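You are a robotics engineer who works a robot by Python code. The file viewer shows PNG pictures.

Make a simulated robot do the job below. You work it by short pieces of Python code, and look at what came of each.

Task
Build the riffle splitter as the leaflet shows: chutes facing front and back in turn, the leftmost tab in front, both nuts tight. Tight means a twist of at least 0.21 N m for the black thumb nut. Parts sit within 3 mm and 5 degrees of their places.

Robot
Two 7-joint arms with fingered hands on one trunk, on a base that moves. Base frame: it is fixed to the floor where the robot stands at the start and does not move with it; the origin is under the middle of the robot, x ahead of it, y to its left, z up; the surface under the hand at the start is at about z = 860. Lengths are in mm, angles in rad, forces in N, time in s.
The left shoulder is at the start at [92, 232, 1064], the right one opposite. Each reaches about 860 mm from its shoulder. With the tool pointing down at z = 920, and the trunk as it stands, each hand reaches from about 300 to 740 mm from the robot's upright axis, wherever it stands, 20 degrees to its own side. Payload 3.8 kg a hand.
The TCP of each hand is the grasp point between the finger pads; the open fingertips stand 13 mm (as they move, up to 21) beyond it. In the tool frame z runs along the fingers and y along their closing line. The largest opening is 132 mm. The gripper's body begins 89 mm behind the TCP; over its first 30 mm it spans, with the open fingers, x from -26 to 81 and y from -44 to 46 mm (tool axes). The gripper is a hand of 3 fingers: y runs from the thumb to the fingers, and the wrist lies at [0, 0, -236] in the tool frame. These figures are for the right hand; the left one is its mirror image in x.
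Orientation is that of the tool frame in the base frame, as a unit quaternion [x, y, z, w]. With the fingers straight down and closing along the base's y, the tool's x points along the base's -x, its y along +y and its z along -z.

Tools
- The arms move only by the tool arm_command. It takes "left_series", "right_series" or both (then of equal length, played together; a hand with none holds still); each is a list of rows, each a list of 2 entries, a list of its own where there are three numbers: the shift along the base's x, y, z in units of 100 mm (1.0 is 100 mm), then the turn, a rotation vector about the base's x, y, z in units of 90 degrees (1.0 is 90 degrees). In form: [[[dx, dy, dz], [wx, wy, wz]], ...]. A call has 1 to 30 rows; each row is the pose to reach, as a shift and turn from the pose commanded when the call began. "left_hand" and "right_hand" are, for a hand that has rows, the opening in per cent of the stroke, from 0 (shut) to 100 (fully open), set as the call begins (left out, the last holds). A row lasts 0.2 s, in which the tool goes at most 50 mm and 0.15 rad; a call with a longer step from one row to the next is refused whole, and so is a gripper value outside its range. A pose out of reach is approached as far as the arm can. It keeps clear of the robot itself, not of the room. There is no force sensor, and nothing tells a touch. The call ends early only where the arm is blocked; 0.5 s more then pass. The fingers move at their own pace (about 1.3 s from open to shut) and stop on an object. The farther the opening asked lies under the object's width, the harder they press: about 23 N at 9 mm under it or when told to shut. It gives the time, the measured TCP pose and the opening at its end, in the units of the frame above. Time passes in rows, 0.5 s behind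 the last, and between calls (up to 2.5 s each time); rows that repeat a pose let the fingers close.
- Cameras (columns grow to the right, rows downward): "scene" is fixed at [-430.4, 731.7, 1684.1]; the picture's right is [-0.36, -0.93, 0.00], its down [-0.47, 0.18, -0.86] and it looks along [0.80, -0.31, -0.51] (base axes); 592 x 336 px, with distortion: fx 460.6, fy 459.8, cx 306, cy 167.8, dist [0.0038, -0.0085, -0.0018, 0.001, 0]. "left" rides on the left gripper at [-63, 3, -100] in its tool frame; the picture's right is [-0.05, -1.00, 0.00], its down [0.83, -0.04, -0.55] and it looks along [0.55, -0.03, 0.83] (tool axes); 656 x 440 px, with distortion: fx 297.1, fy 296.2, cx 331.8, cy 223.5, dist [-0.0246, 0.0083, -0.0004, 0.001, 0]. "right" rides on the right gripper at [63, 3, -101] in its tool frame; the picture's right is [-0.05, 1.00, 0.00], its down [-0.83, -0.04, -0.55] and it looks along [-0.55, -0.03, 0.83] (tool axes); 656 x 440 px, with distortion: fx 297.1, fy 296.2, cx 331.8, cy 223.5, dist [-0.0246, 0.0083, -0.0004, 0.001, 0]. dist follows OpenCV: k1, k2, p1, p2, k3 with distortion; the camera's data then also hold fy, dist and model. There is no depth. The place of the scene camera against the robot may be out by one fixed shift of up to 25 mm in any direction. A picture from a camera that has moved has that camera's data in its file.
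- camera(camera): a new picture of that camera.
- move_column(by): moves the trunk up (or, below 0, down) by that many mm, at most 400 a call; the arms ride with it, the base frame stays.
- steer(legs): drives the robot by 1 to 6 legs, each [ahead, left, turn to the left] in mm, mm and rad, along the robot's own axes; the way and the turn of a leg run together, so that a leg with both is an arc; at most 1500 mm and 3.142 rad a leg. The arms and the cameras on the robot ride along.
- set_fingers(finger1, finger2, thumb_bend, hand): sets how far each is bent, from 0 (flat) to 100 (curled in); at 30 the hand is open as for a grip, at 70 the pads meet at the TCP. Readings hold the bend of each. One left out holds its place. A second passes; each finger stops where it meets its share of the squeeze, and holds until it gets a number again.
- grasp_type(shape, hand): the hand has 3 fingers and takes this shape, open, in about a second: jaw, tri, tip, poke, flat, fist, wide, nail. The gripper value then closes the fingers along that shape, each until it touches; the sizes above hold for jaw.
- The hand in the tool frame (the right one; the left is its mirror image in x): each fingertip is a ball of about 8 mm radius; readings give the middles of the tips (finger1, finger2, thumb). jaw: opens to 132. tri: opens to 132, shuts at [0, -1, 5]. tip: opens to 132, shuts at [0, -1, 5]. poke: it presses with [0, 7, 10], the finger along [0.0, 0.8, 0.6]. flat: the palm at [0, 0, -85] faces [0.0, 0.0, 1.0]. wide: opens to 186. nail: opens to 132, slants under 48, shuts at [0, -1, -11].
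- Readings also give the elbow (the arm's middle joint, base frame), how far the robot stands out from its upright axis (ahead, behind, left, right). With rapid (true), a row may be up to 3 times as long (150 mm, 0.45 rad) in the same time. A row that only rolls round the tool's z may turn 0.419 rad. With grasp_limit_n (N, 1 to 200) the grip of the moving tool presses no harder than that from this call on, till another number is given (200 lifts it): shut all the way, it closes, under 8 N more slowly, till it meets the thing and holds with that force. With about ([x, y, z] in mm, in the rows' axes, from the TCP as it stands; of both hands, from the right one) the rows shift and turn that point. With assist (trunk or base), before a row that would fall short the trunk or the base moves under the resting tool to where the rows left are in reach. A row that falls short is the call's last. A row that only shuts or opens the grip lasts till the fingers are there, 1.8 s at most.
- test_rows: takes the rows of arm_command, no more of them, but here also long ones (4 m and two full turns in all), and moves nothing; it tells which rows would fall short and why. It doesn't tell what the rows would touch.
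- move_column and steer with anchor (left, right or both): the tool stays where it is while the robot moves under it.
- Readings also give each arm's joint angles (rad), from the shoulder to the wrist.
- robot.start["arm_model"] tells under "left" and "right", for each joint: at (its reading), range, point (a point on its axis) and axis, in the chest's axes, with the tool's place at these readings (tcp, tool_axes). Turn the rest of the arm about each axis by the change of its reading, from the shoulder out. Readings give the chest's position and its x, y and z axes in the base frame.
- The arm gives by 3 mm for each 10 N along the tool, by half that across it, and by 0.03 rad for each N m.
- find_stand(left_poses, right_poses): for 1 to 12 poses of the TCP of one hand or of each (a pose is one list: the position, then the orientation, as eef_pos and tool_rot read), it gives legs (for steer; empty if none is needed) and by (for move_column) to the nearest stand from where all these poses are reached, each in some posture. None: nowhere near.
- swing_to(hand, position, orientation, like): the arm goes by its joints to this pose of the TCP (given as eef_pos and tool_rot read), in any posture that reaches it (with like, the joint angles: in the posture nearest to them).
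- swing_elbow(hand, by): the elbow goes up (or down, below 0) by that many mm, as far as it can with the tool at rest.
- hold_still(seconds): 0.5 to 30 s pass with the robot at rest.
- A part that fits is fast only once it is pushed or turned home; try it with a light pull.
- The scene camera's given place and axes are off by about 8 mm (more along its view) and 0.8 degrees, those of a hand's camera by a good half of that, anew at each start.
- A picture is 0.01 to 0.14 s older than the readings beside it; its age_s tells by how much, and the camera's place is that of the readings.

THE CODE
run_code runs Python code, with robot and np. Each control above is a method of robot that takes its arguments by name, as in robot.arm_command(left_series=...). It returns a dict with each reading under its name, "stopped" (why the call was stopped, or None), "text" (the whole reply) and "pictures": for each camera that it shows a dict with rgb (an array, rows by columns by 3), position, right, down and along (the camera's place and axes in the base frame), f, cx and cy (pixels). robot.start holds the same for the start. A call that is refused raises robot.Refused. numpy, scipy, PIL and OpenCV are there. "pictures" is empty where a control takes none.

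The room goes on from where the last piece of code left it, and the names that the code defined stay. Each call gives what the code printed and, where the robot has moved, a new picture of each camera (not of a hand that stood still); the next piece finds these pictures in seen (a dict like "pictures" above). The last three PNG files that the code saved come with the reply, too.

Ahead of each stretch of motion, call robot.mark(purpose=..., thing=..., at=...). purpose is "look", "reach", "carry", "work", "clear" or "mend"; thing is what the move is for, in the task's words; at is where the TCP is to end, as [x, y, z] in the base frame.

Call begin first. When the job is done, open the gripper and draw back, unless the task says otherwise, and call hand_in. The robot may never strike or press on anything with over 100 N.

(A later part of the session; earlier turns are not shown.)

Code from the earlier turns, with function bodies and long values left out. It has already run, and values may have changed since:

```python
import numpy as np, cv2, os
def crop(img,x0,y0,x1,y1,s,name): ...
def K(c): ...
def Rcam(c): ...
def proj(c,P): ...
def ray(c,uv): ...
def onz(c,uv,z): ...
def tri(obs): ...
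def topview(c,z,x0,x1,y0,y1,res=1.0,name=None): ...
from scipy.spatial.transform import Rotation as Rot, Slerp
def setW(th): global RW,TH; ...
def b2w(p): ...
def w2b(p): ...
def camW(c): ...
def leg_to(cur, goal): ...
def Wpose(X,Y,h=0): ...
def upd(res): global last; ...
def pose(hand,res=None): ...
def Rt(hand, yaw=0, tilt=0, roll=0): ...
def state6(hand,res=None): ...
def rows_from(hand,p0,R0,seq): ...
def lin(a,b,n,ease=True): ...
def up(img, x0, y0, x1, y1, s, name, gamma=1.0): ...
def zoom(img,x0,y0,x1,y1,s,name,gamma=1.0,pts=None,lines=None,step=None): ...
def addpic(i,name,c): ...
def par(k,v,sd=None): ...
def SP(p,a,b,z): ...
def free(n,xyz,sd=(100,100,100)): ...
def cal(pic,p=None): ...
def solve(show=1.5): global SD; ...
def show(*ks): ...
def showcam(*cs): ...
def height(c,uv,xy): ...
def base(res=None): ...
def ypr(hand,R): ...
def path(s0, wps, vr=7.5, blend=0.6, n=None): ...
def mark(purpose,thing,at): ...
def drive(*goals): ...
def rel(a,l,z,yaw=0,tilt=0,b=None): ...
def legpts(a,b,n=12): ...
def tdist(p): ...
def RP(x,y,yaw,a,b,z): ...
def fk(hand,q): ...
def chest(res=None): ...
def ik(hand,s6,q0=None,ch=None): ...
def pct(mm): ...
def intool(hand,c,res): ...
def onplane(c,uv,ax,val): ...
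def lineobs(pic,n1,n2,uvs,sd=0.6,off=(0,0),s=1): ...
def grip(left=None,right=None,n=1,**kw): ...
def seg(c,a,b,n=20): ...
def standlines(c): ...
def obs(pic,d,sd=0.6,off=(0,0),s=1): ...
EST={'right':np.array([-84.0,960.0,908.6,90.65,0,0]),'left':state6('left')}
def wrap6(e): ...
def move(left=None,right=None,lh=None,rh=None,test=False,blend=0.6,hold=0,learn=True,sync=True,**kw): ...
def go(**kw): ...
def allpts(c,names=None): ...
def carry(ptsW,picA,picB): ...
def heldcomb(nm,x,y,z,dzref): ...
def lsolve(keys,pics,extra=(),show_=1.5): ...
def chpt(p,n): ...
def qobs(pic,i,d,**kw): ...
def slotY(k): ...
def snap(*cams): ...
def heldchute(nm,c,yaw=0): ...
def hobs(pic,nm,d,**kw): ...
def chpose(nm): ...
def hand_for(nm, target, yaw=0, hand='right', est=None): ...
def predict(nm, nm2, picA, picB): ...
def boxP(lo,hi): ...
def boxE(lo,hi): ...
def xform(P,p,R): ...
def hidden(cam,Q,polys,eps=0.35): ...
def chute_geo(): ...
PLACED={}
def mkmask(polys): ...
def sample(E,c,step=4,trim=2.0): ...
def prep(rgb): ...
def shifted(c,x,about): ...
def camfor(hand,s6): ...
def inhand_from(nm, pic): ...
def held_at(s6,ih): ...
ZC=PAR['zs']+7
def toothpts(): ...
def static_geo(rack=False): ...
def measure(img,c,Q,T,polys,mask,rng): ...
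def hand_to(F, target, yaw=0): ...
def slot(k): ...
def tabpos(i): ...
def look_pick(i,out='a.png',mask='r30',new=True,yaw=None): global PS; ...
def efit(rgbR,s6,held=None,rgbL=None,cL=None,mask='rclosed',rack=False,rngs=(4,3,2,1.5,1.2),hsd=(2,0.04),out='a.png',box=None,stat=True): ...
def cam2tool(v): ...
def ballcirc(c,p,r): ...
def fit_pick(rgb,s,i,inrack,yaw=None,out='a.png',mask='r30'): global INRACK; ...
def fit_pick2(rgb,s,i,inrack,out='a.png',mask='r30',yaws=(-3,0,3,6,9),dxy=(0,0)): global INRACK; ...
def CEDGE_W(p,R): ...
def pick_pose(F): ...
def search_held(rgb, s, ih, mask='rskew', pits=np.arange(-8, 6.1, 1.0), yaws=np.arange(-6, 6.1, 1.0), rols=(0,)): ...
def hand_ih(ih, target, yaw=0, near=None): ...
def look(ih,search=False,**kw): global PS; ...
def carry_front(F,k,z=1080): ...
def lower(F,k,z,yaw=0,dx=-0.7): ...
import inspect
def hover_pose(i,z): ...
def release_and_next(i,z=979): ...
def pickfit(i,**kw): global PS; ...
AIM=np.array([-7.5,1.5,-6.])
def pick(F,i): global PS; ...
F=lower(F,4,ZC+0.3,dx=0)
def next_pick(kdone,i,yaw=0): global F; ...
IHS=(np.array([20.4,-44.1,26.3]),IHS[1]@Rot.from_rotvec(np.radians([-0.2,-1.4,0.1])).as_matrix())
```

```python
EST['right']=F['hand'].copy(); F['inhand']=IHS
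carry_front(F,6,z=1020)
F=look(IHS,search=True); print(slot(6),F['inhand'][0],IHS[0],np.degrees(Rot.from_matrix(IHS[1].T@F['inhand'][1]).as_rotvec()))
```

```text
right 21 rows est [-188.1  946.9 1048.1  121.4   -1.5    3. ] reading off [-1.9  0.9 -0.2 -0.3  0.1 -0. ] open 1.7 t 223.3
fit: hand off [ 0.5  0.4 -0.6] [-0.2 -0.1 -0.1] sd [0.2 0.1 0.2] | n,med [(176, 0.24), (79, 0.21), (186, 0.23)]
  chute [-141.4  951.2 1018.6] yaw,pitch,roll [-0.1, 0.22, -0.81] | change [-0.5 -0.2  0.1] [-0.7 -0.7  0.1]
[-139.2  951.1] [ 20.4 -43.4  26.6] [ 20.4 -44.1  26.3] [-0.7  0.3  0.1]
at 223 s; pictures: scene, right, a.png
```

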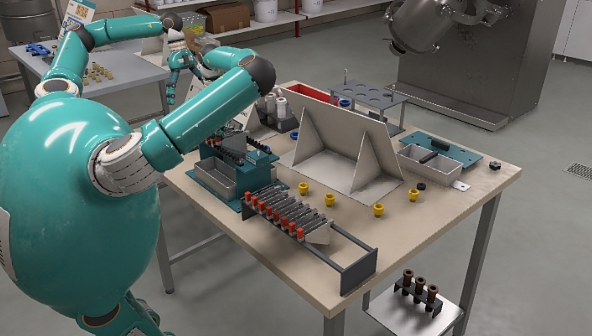

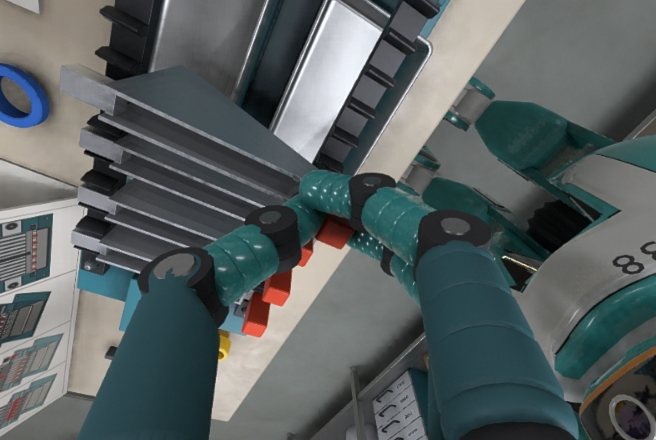

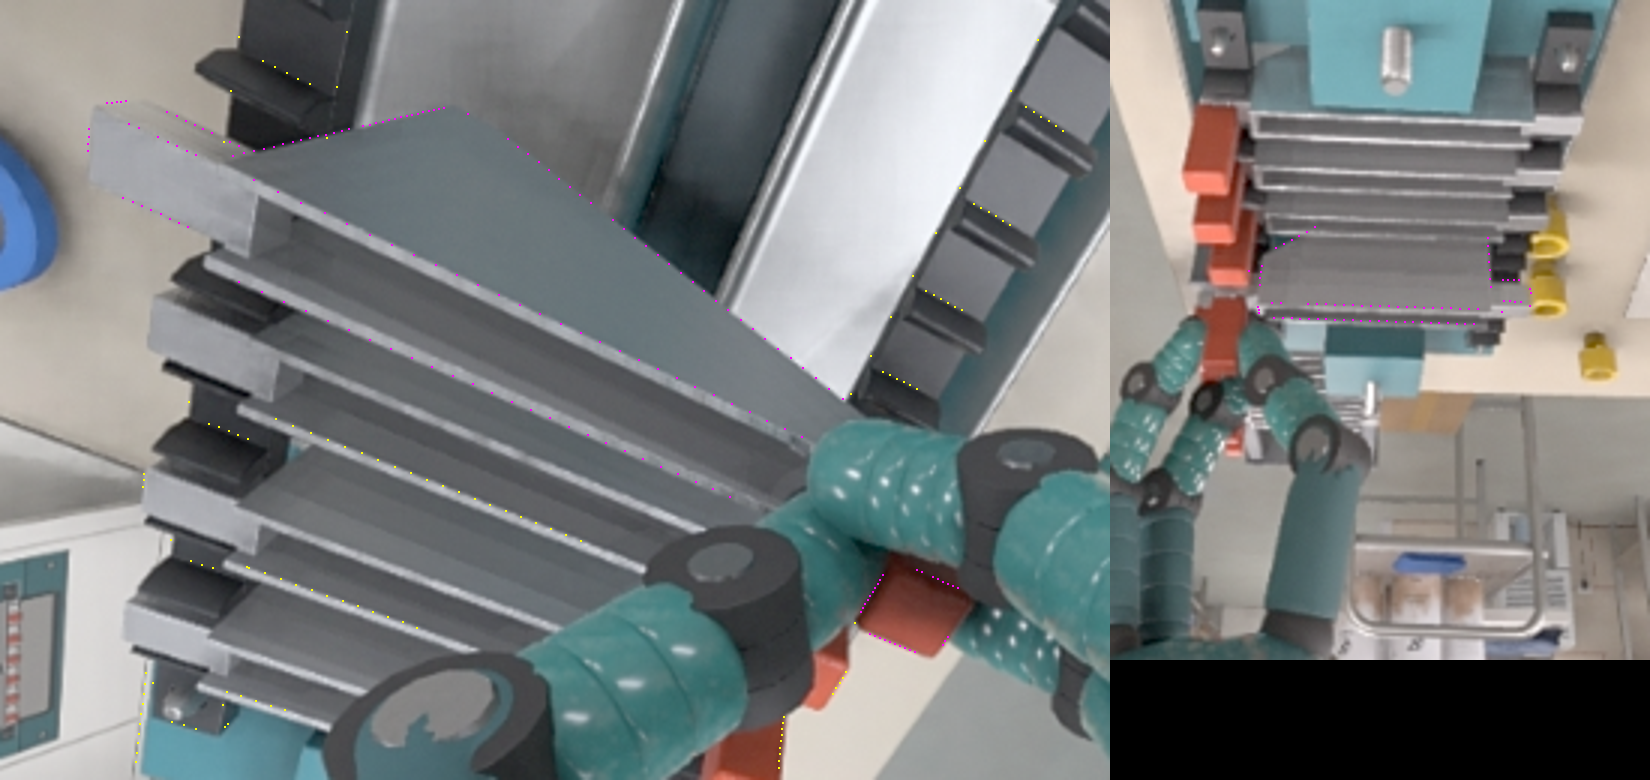

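```python
F=lower(F,6,ZC+0.3,dx=0)
```

```text
right 7 rows est [-186.2  947.1 1024.7  121.3   -1.1    2.4] reading off [-1.4  1.5  3.8 -0.2  0.1 -0.5] open 1.5 t 225.0
fit: hand off [ 0.2 -0.5  0.8] [-0.1 -0.3 -0.2] sd [0.1 0.1 0.2] | n,med [(164, 0.25), (59, 0.31), (201, 0.32)]
  chute [-139.3  951.   998.1] yaw,pitch,roll [-0.14, 0.14, -0.28] | change [ 0.1  0.1 -0. ] [-0.3  0.5  0.1]
slot [-139.2  951.1]
at 225 s; pictures: scene, right, a.png
```

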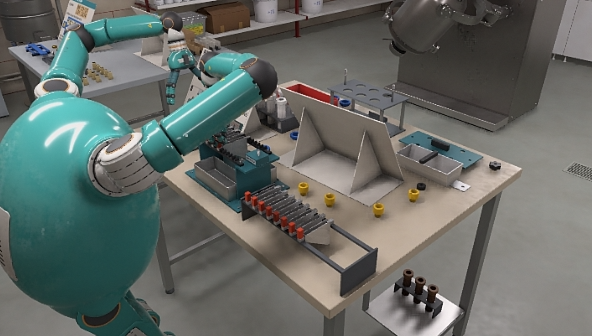

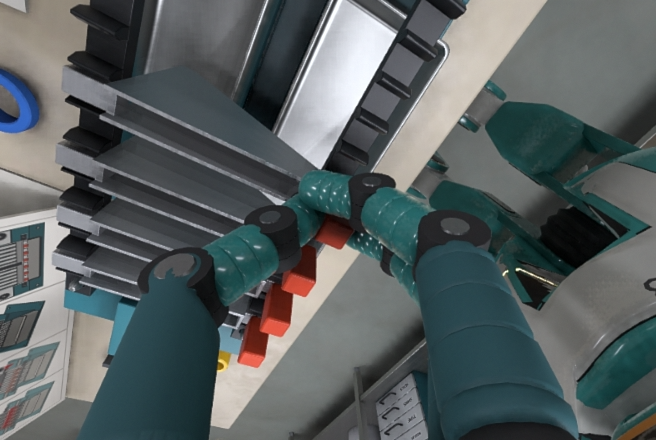

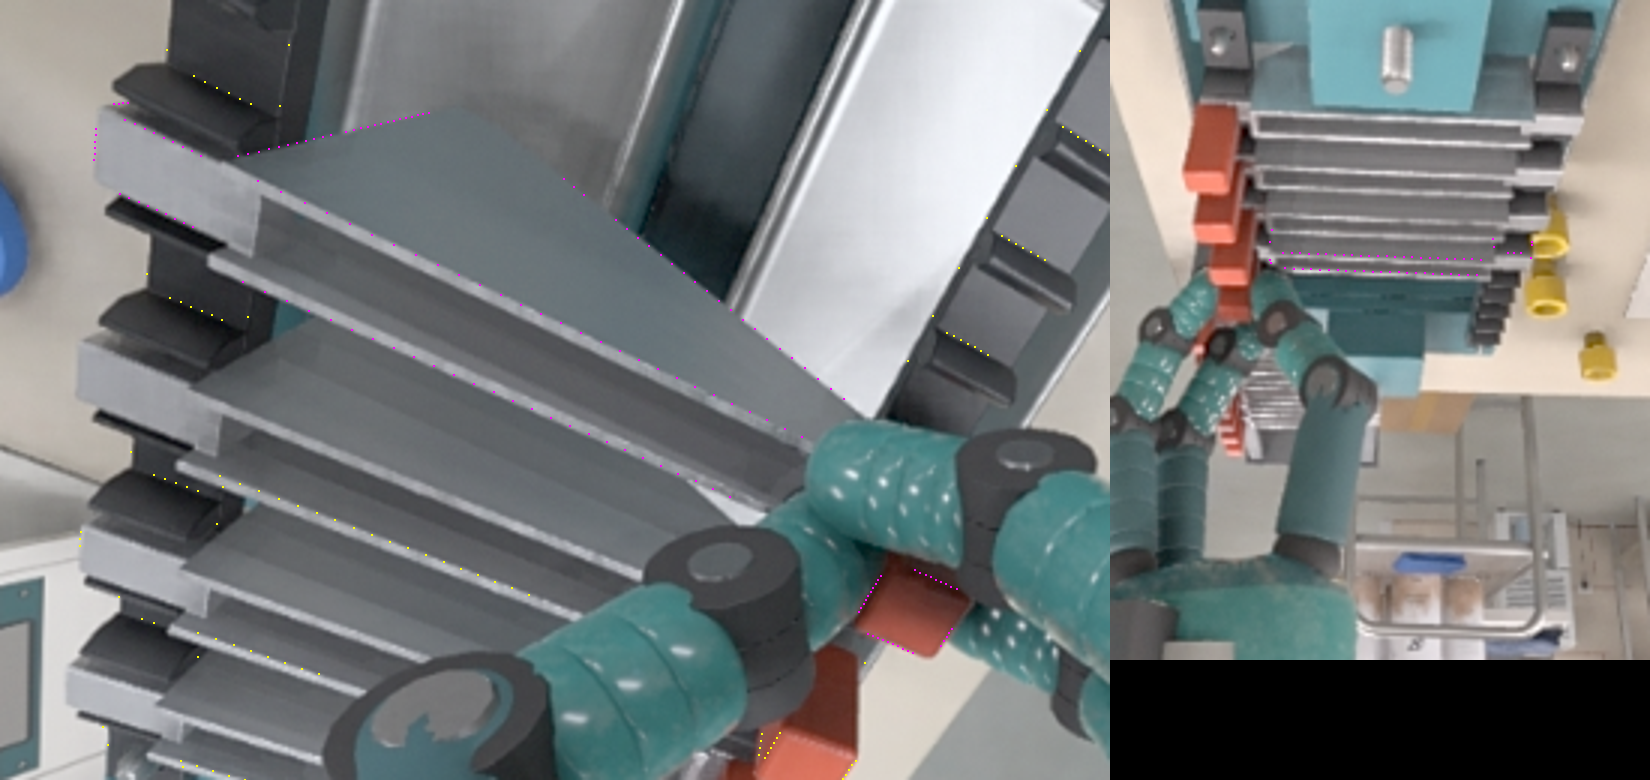

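```python
next_pick(6,4)
```

```text
right [-187.1  948.  1027.7  121.1   -1.     1.9] open 30.1 [[12.2, 21.1, 4.8], [-11.6, 24.8, 5.8], [-0.8, -24.1, 3.7]] None t 226.2
right 14 rows est [-239.1  516.   979.   118.     0.     0. ] reading off [-0.1  1.8  1.7 -0.3  0.4 -0.2] open 30.0 t 229.5
fit: hand off [ 0.   0.1 -0.2] [0.1 0.1 0. ] sd [0.1 0.2 0.2] | n,med [(230, 0.22), (393, 0.31)]
  chute [-189.5  522.   933. ] yaw,pitch,roll [-0.12, -0.03, -0.04] | change [-0.1  0.2  0.1] [-0.  -0.   0.1]
  tab top in tool frame [-7.8  2.3 11.9] hand [-238.3  516.2  979.8  117.9    0.4    0. ]
right 4 rows est [-239.2  516.2  961.9  117.9    0.     0. ] reading off [-0.7  1.7  1.2 -0.   0.1 -0.2] open 30.0 t 230.6
right [-239.8  517.9  963.2  117.9    0.    -0.3] open 5.3 [[12.0, 4.3, 3.7], [-12.1, 11.8, 5.4], [0.0, -11.7, 3.2]] None t 232.3
fit: hand off [ 0.6 -0.8 -0.3] [ 0. -0. -0.] sd [0.1 0.2 0.2] | n,med [(169, 0.24), (314, 0.26)]
  chute [-189.1  522.3  933. ] yaw,pitch,roll [-0.24, 0.51, 0.71] | change [0.6 0.1 0.6] [ 0.7  0.5 -1.1]
[-238.8  515.9  961.5  117.9    0.    -0.1] [ 17.6 -46.9  28.6] [ 20.4 -44.1  26.3] [-2.1  2.5  3.2]
at 232 s; pictures: scene, right, b.png, a.png
```

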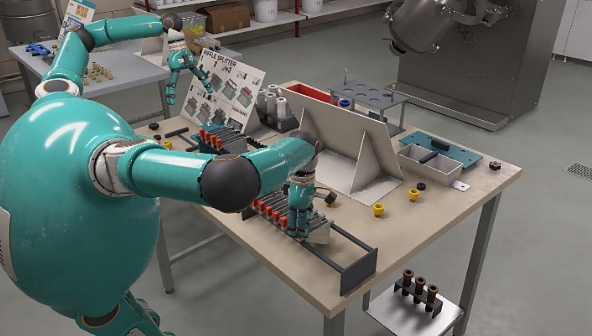

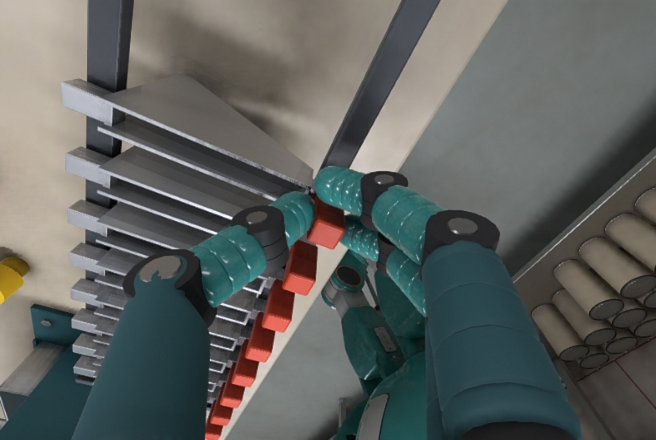

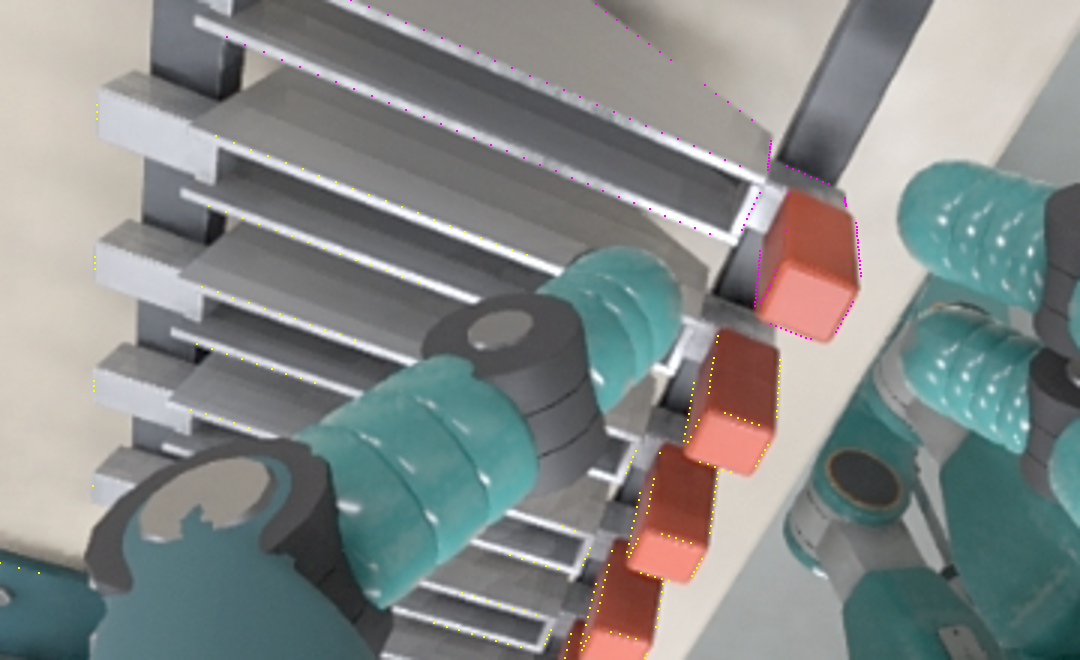

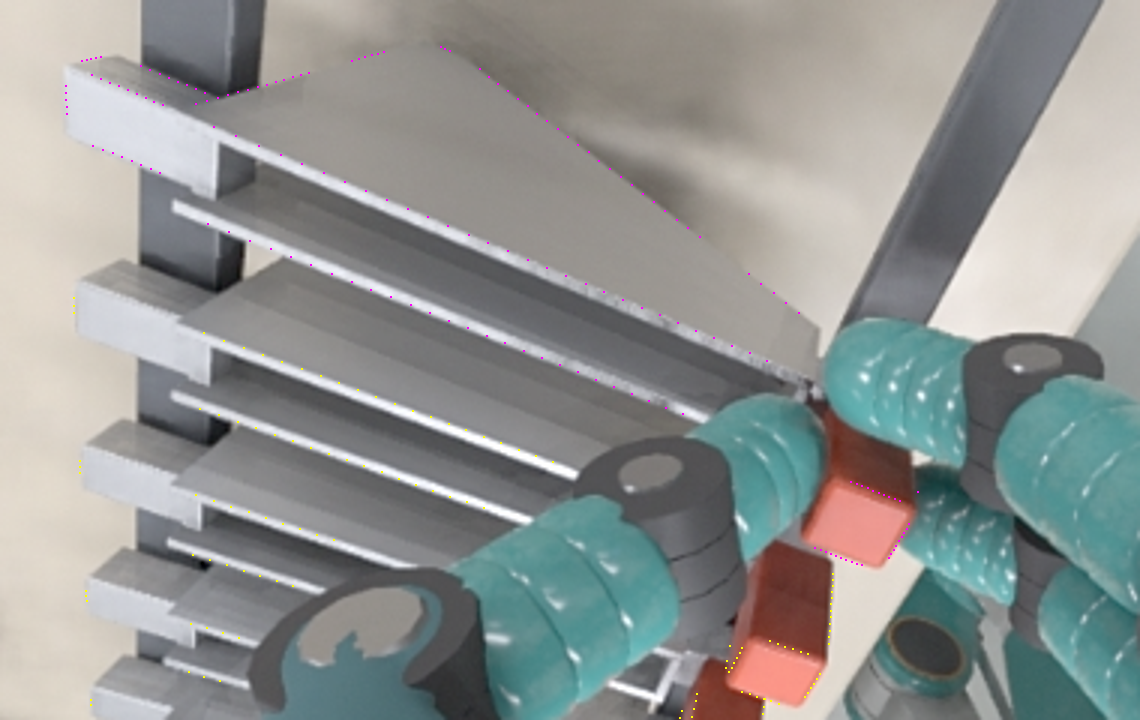

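```python
r=robot.camera(camera='right'); PS={'right':r['pictures']['right']}
print({k:r[k] for k in r if k in('time_s','right_opening','right_fingertips')})
s=F['hand']; h=search_held(PS['right']['rgb'],s,F['inhand'],pits=np.arange(-7,3.1,1.0),yaws=np.arange(-6,6.1,1.0))
F=efit(PS['right']['rgb'],s,h,mask='rskew',rack=True,box=(40,60,420,300))
print(F['hand'],F['inhand'][0],IHS[0],np.degrees(Rot.from_matrix(IHS[1].T@F['inhand'][1]).as_rotvec()))
```

```text
{}
fit: hand off [ 0. -0.  0.] [0. 0. 0.] sd [0.1 0.2 0.3] | n,med [(169, 0.23), (313, 0.27)]
  chute [-189.1  522.2  933.1] yaw,pitch,roll [-0.2, 0.61, 0.73] | change [ 0.1 -0.1  0.2] [0.  0.1 0. ]
[-238.8  515.9  961.5  117.9    0.    -0.1] [ 17.6 -46.9  28.5] [ 20.4 -44.1  26.3] [-2.1  2.6  3.2]
at 232 s; pictures: a.png
```

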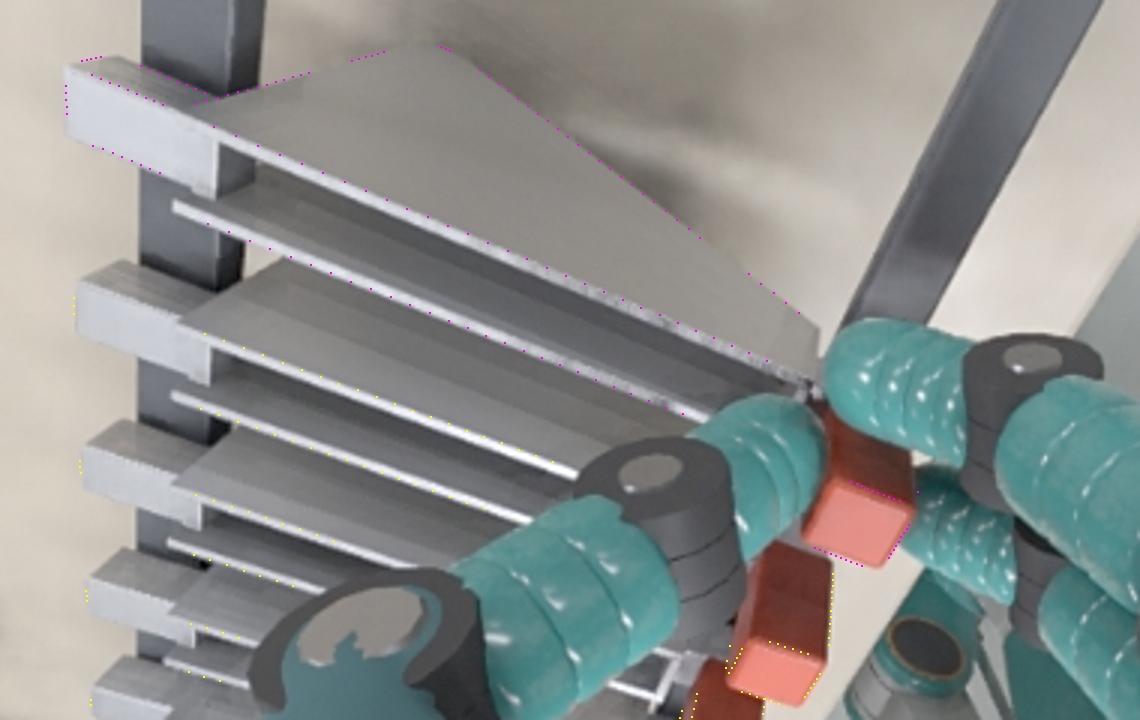

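```python
r=upd(robot.hold_still(seconds=0.5)); print(r['right_opening'],r['right_fingertips'],r['time_s'],[ (k,r[k]) for k in r if 'bend' in k])
PS=snap('right')
s=F['hand']; h=search_held(PS['right']['rgb'],s,F['inhand'],pits=np.arange(-7,3.1,1.0),yaws=np.arange(-6,6.1,1.0))
F=efit(PS['right']['rgb'],s,h,mask='rskew',rack=True,box=(40,60,420,300))
print(F['hand'],F['inhand'][0],IHS[0],np.degrees(Rot.from_matrix(IHS[1].T@F['inhand'][1]).as_rotvec()))
```

```text
4.3 [[12.0, -1.0, 1.1], [-11.8, 12.9, 5.1], [-0.3, -8.9, 3.2]] 232.8 [('left_bend', [30.0, 30.0, 30.0]), ('right_bend', [74.0, 67.0, 69.0])]
fit: hand off [-0.1 -0.1 -0.1] [-0.   0.1 -0. ] sd [0.1 0.2 0.3] | n,med [(180, 0.29), (313, 0.27)]
  chute [-189.5  519.6  934.2] yaw,pitch,roll [-2.9, -0.66, 1.85] | change [-0.9 -0.6 -0.1] [ 1.1 -1.3 -0.7]
[-238.8  515.8  961.4  117.9    0.    -0. ] [ 19.7 -45.4  27.2] [ 20.4 -44.1  26.3] [-1.   1.2  0.5]
at 233 s; pictures: scene, a.png
```

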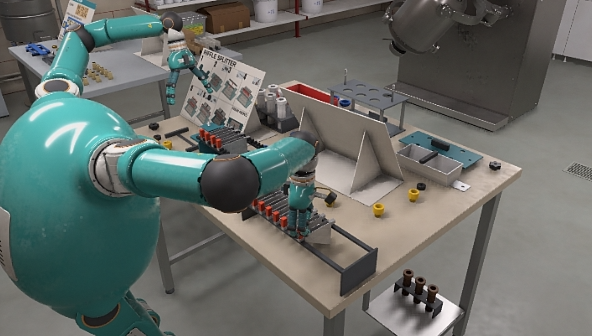

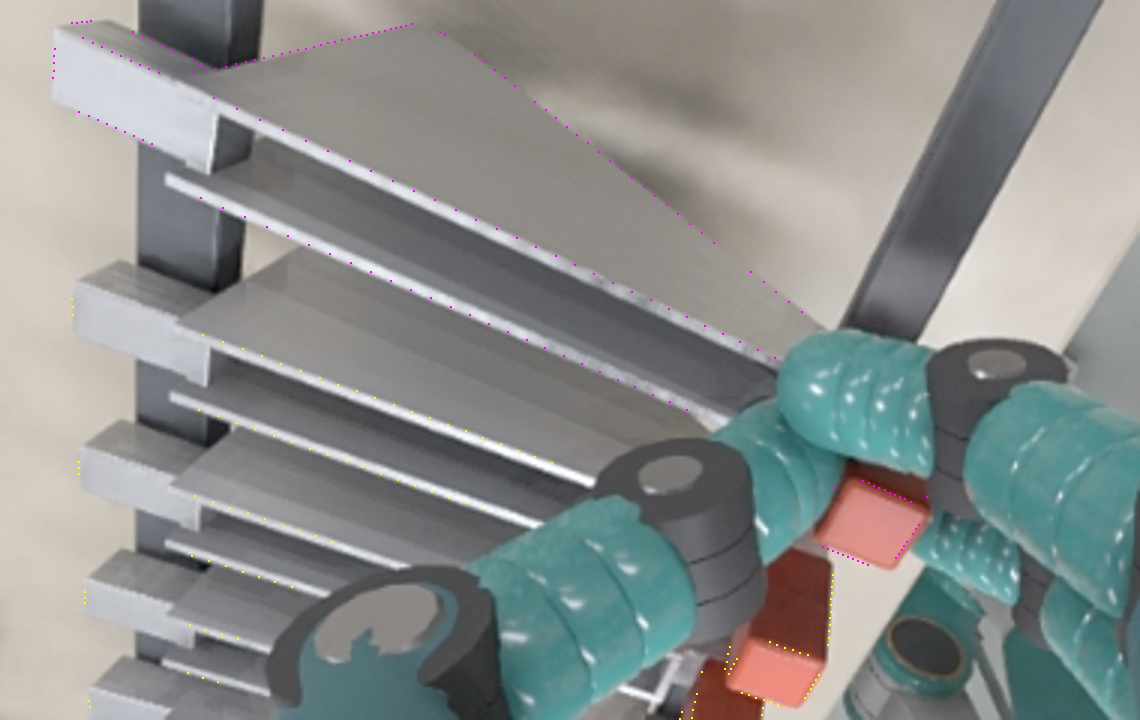

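```python
src=inspect.getsource(pick).replace('n=2','n=4'); exec(src)
EST['right']=F['hand'].copy(); F['inhand']=IHS
carry_front(F,8,z=1023)
F=look(IHS,search=True); print(slot(8),F['inhand'][0],IHS[0],np.degrees(Rot.from_matrix(IHS[1].T@F['inhand'][1]).as_rotvec()))
```

```text
right 19 rows est [-188.1  914.9 1051.1  121.4   -1.5    3. ] reading off [-1.8  1.5  2.   0.2  0.1  0.1] open 2.8 t 237.0
fit: hand off [-0.1 -0.3 -1.3] [-0.  -0.1  0.4] sd [0.1 0.1 0.2] | n,med [(174, 0.22), (78, 0.17), (297, 0.55)]
  chute [-141.6  920.4 1021.6] yaw,pitch,roll [0.57, 1.1, 0.32] | change [0.3 0.4 0.8] [ 0.3  0.1 -0.9]
[-139.2  919.1] [ 19.7 -44.3  26.5] [ 20.4 -44.1  26.3] [0.3 1.1 0.1]
at 237 s; pictures: scene, right, a.png
```

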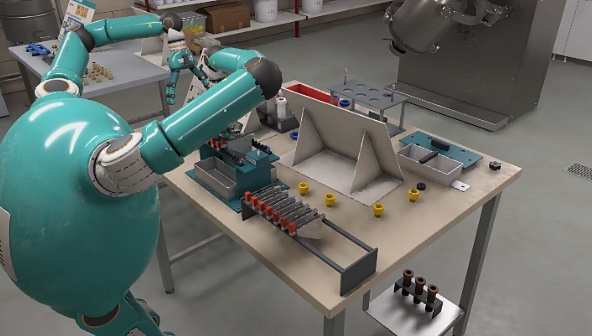

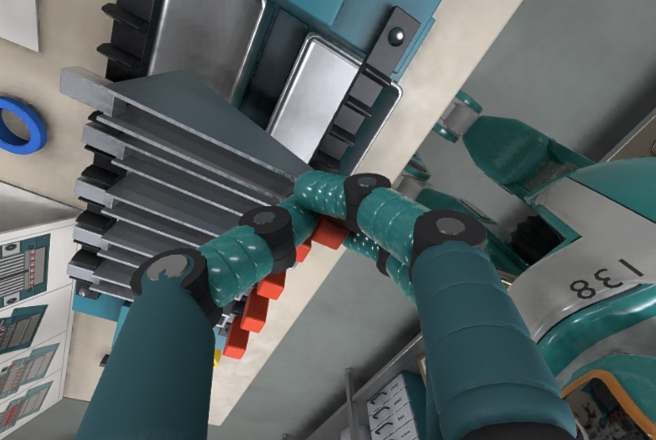

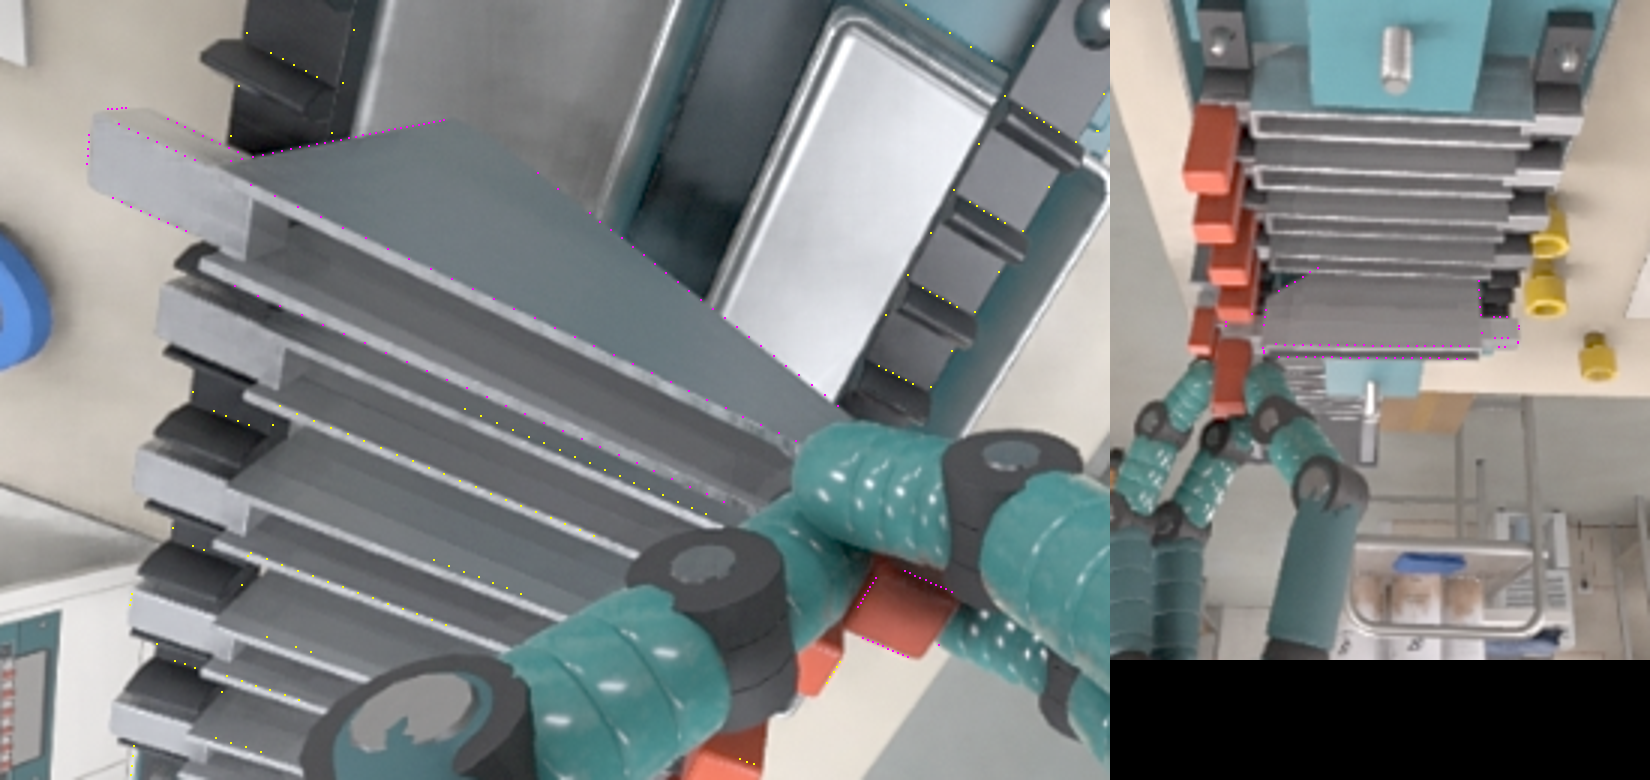

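```python
F=lower(F,8,ZC+0.3,dx=0)
```

```text
right 7 rows est [-186.9  914.5 1024.1  121.2   -2.3    2.2] reading off [-2.5  0.7  4.3 -0.1  0.2  0.1] open 2.8 t 238.6
fit: hand off [ 0.4 -0.9 -0.4] [ 0.1 -0.1  0.1] sd [0.1 0.1 0.1] | n,med [(159, 0.24), (54, 0.16), (306, 0.65)]
  chute [-139.3  918.4  997.9] yaw,pitch,roll [0.17, -0.09, 0.24] | change [ 0.3 -0.2  0.7] [ 0.1 -0.   0.1]
slot [-139.2  919.1]
at 239 s; pictures: scene, right, a.png
```

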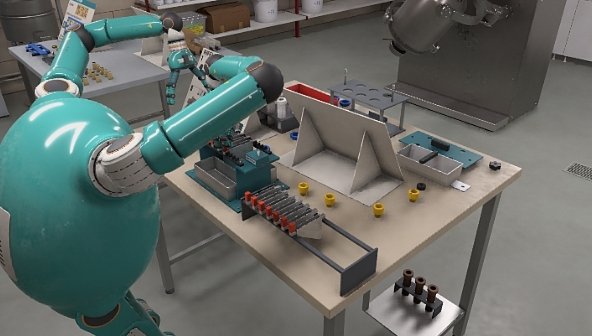

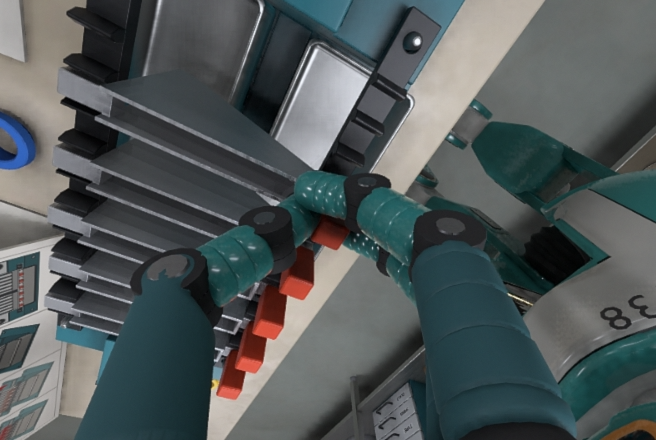

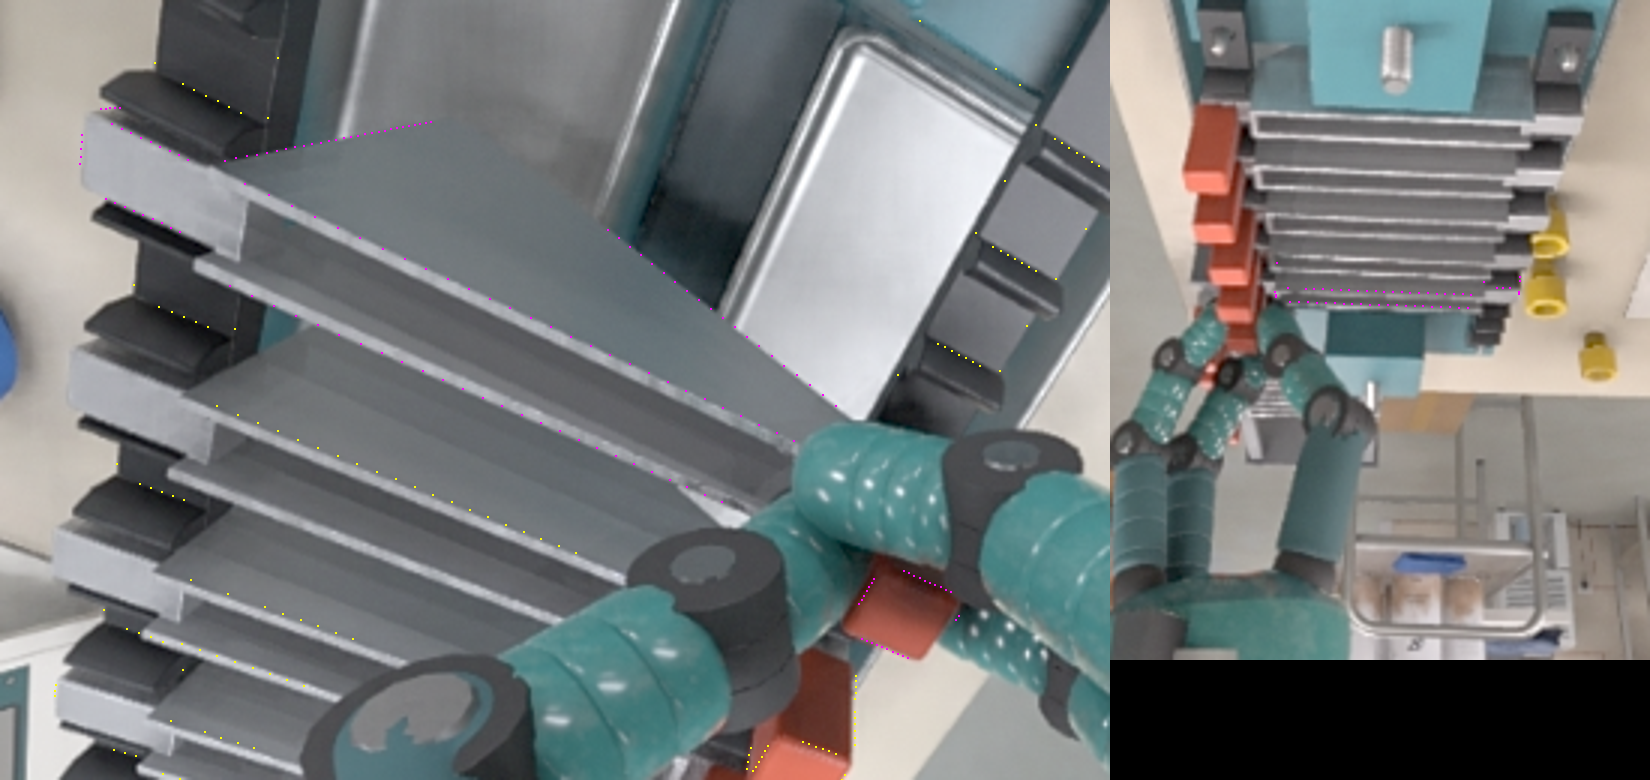

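```python
ZS=997.9
for k in PLACED: PLACED[k][0][2]=ZS
exec(inspect.getsource(next_pick).replace('np.r_[slot(kdone),ZC]','np.r_[slot(kdone),ZS]'))
next_pick(8,5)
```

```text
right [-189.1  914.4 1027.6  121.    -2.1    2.3] open 30.4 [[11.6, 21.0, 5.1], [-12.6, 24.1, 4.6], [-0.3, -23.7, 4.1]] None t 239.8
right 13 rows est [-239.   547.3  979.   118.     0.     0. ] reading off [-1.6  2.2  2.2 -0.  -0.1  0.2] open 30.6 t 242.8
fit: hand off [ 0.1 -0.1  0.3] [-0.1  0.1  0. ] sd [0.1 0.2 0.2] | n,med [(232, 0.23), (380, 0.33)]
  chute [-189.5  553.3  932.9] yaw,pitch,roll [-0.14, 0.02, -0.03] | change [-0.2  0.2 -0. ] [-0.   0.   0.1]
  tab top in tool frame [-7.2  2.  13. ] hand [-238.9  548.1  980.8  118.    -0.1    0.3]
right 4 rows est [-239.2  547.5  961.8  117.9   -0.     0. ] reading off [-0.8  1.5  0.2  0.   0.2 -0.4] open 30.6 t 244.1
right [-240.   548.9  961.8  117.9    0.3   -0.2] open 3.6 [[12.0, -0.7, 1.4], [-11.4, 12.8, 5.4], [-0.1, -9.1, 2.7]] None t 246.0
fit: hand off [ 0.8 -0.6 -0.3] [ 0.1 -0.  -0. ] sd [0.1 0.2 0.3] | n,med [(182, 0.19), (312, 0.29)]
  chute [-189.4  550.3  935.3] yaw,pitch,roll [-3.53, -2.46, 1.96] | change [-0.9 -0.7  0. ] [ 2.  -0.6 -1.3]
[-238.7  547.4  961.   117.8    0.1   -0.1] [ 20.5 -44.9  25.8] [ 20.4 -44.1  26.3] [-1.  -0.6  0. ]
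at 246 s; pictures: scene, right, b.png, a.png
```

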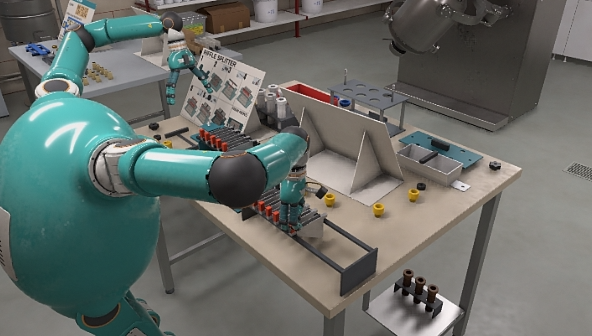

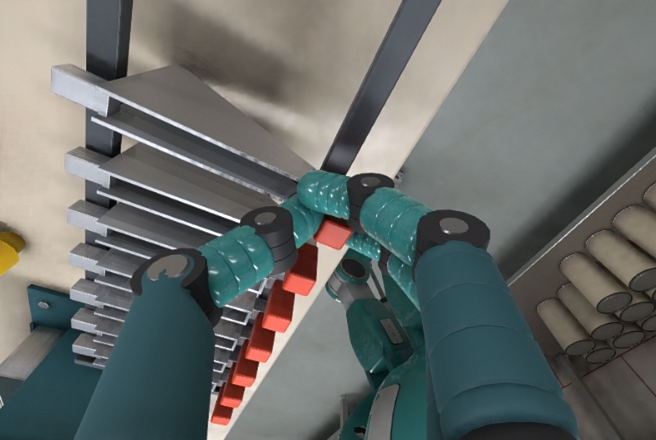

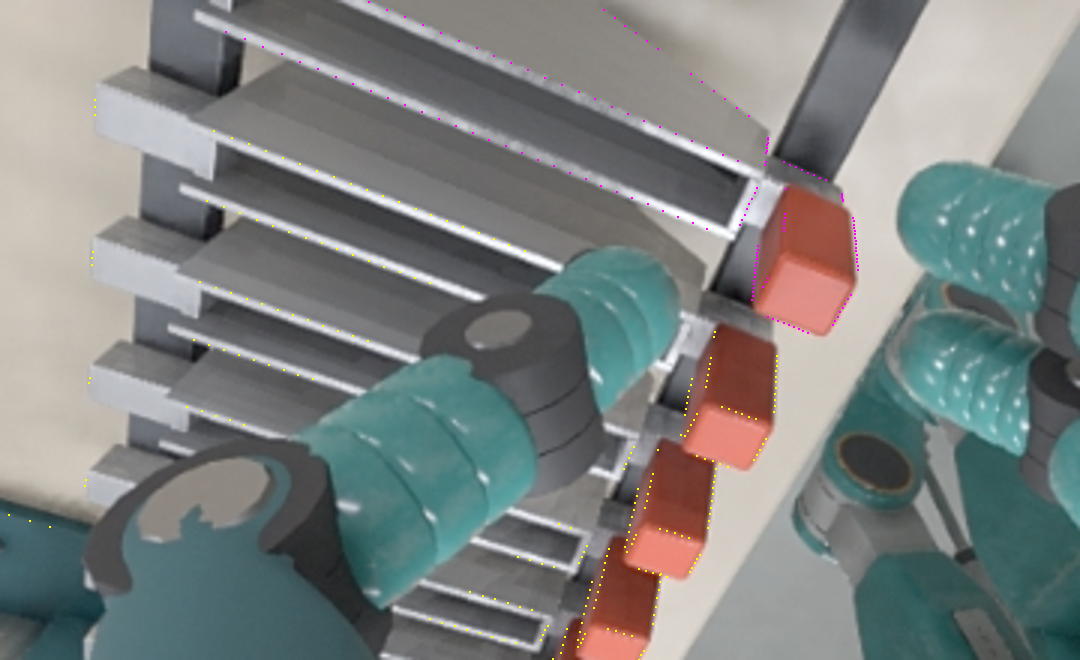

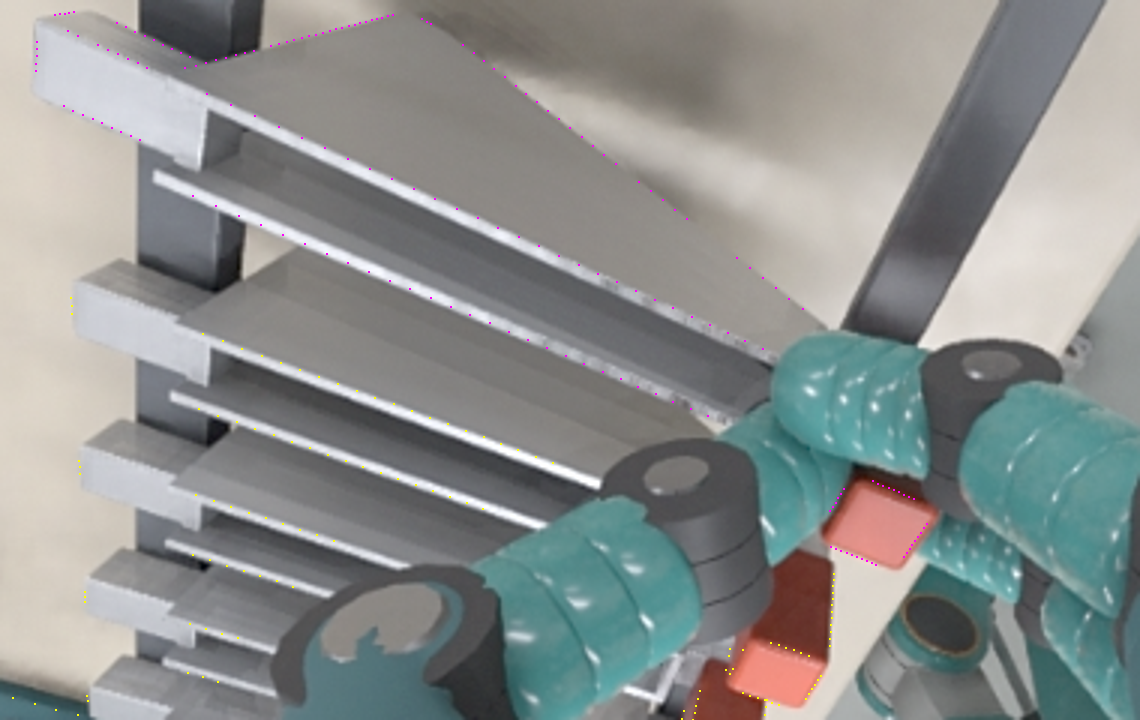

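```python
EST['right']=F['hand'].copy(); F['inhand']=IHS
carry_front(F,10,z=1021)
F=look(IHS,search=True); print(slot(10),F['inhand'][0],IHS[0],np.degrees(Rot.from_matrix(IHS[1].T@F['inhand'][1]).as_rotvec()))
```

```text
right 18 rows est [-188.1  882.9 1049.1  121.4   -1.5    3. ] reading off [-2.2  1.5  0.9 -0.3  0.1 -0. ] open 2.9 t 250.0
fit: hand off [ 0.6 -0.8 -1.1] [0.1 0.3 0.1] sd [0.1 0.1 0.2] | n,med [(185, 0.22), (66, 0.27), (368, 0.39)]
  chute [-141.   886.8 1020.3] yaw,pitch,roll [-0.0, 0.34, 0.04] | change [-0.1  0.1  0.9] [-0.1  0.1 -0. ]
[-139.2  887. ] [ 20.3 -44.   25.5] [ 20.4 -44.1  26.3] [-0.1  0.1 -0. ]
at 250 s; pictures: scene, right, a.png
```

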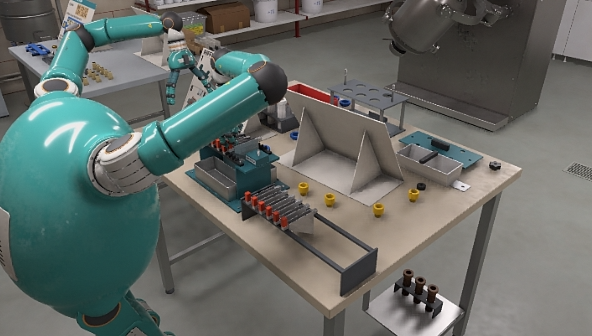

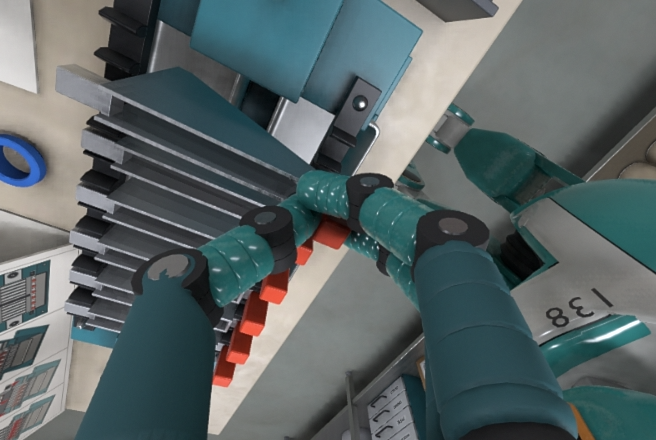

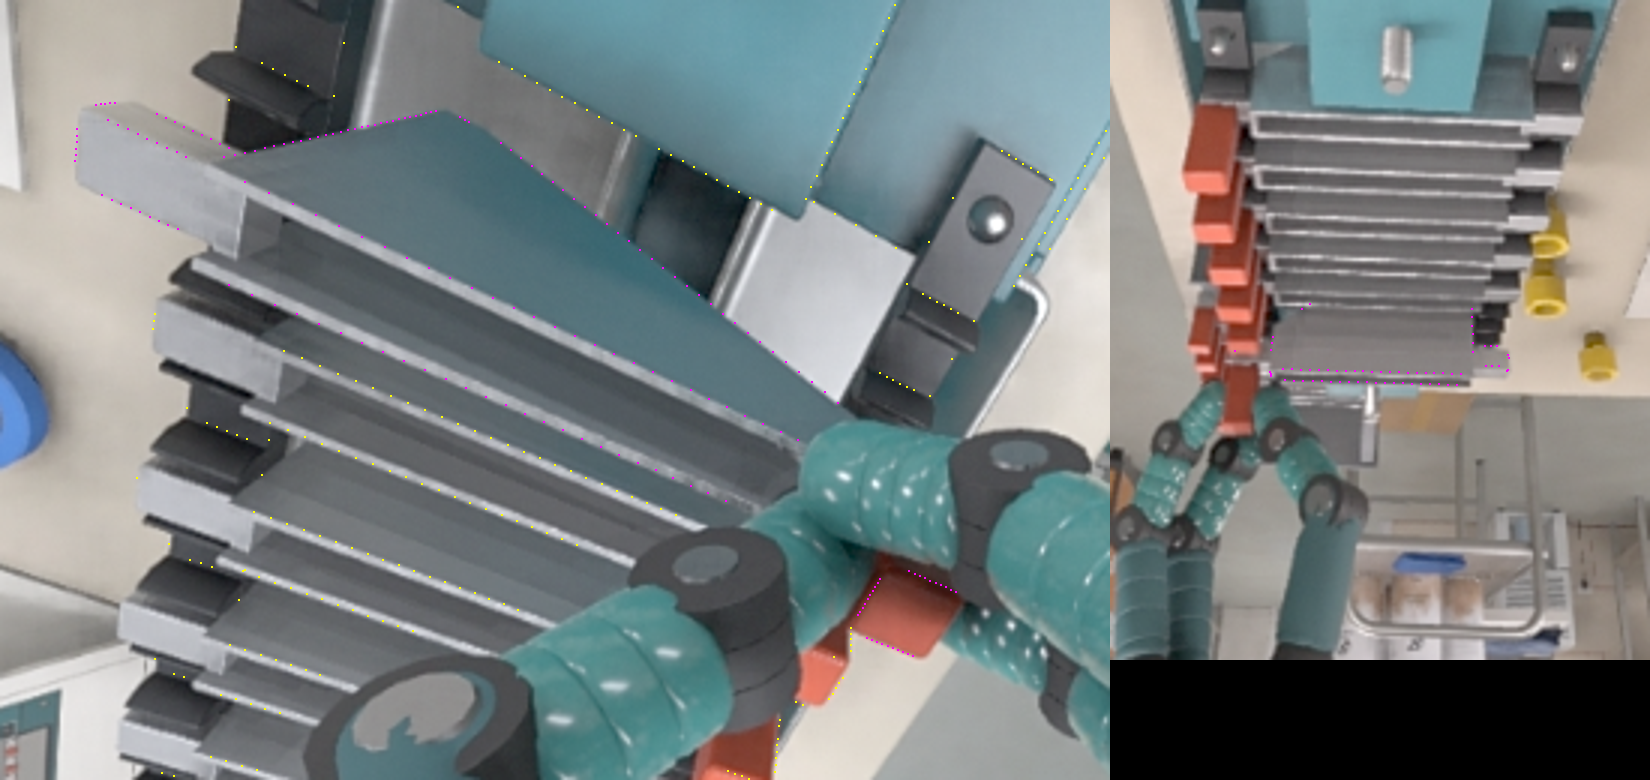

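```python
F=lower(F,10,ZC+0.6,dx=0)
```

```text
right 7 rows est [-186.5  882.8 1024.2  121.4   -1.4    2.9] reading off [-2.5  0.6  3.1 -0.3 -0.2 -0.6] open 2.5 t 251.6
fit: hand off [ 0.3 -1.1  0.9] [0.1 0.1 0.3] sd [0.1 0.1 0.1] | n,med [(175, 0.19), (51, 0.23), (422, 0.44)]
  chute [-139.5  886.8  998.1] yaw,pitch,roll [0.31, 0.18, 0.26] | change [ 0.3  0.2 -0. ] [0.2 0.3 0.1]
slot [-139.2  887. ]
at 252 s; pictures: scene, right, a.png
```

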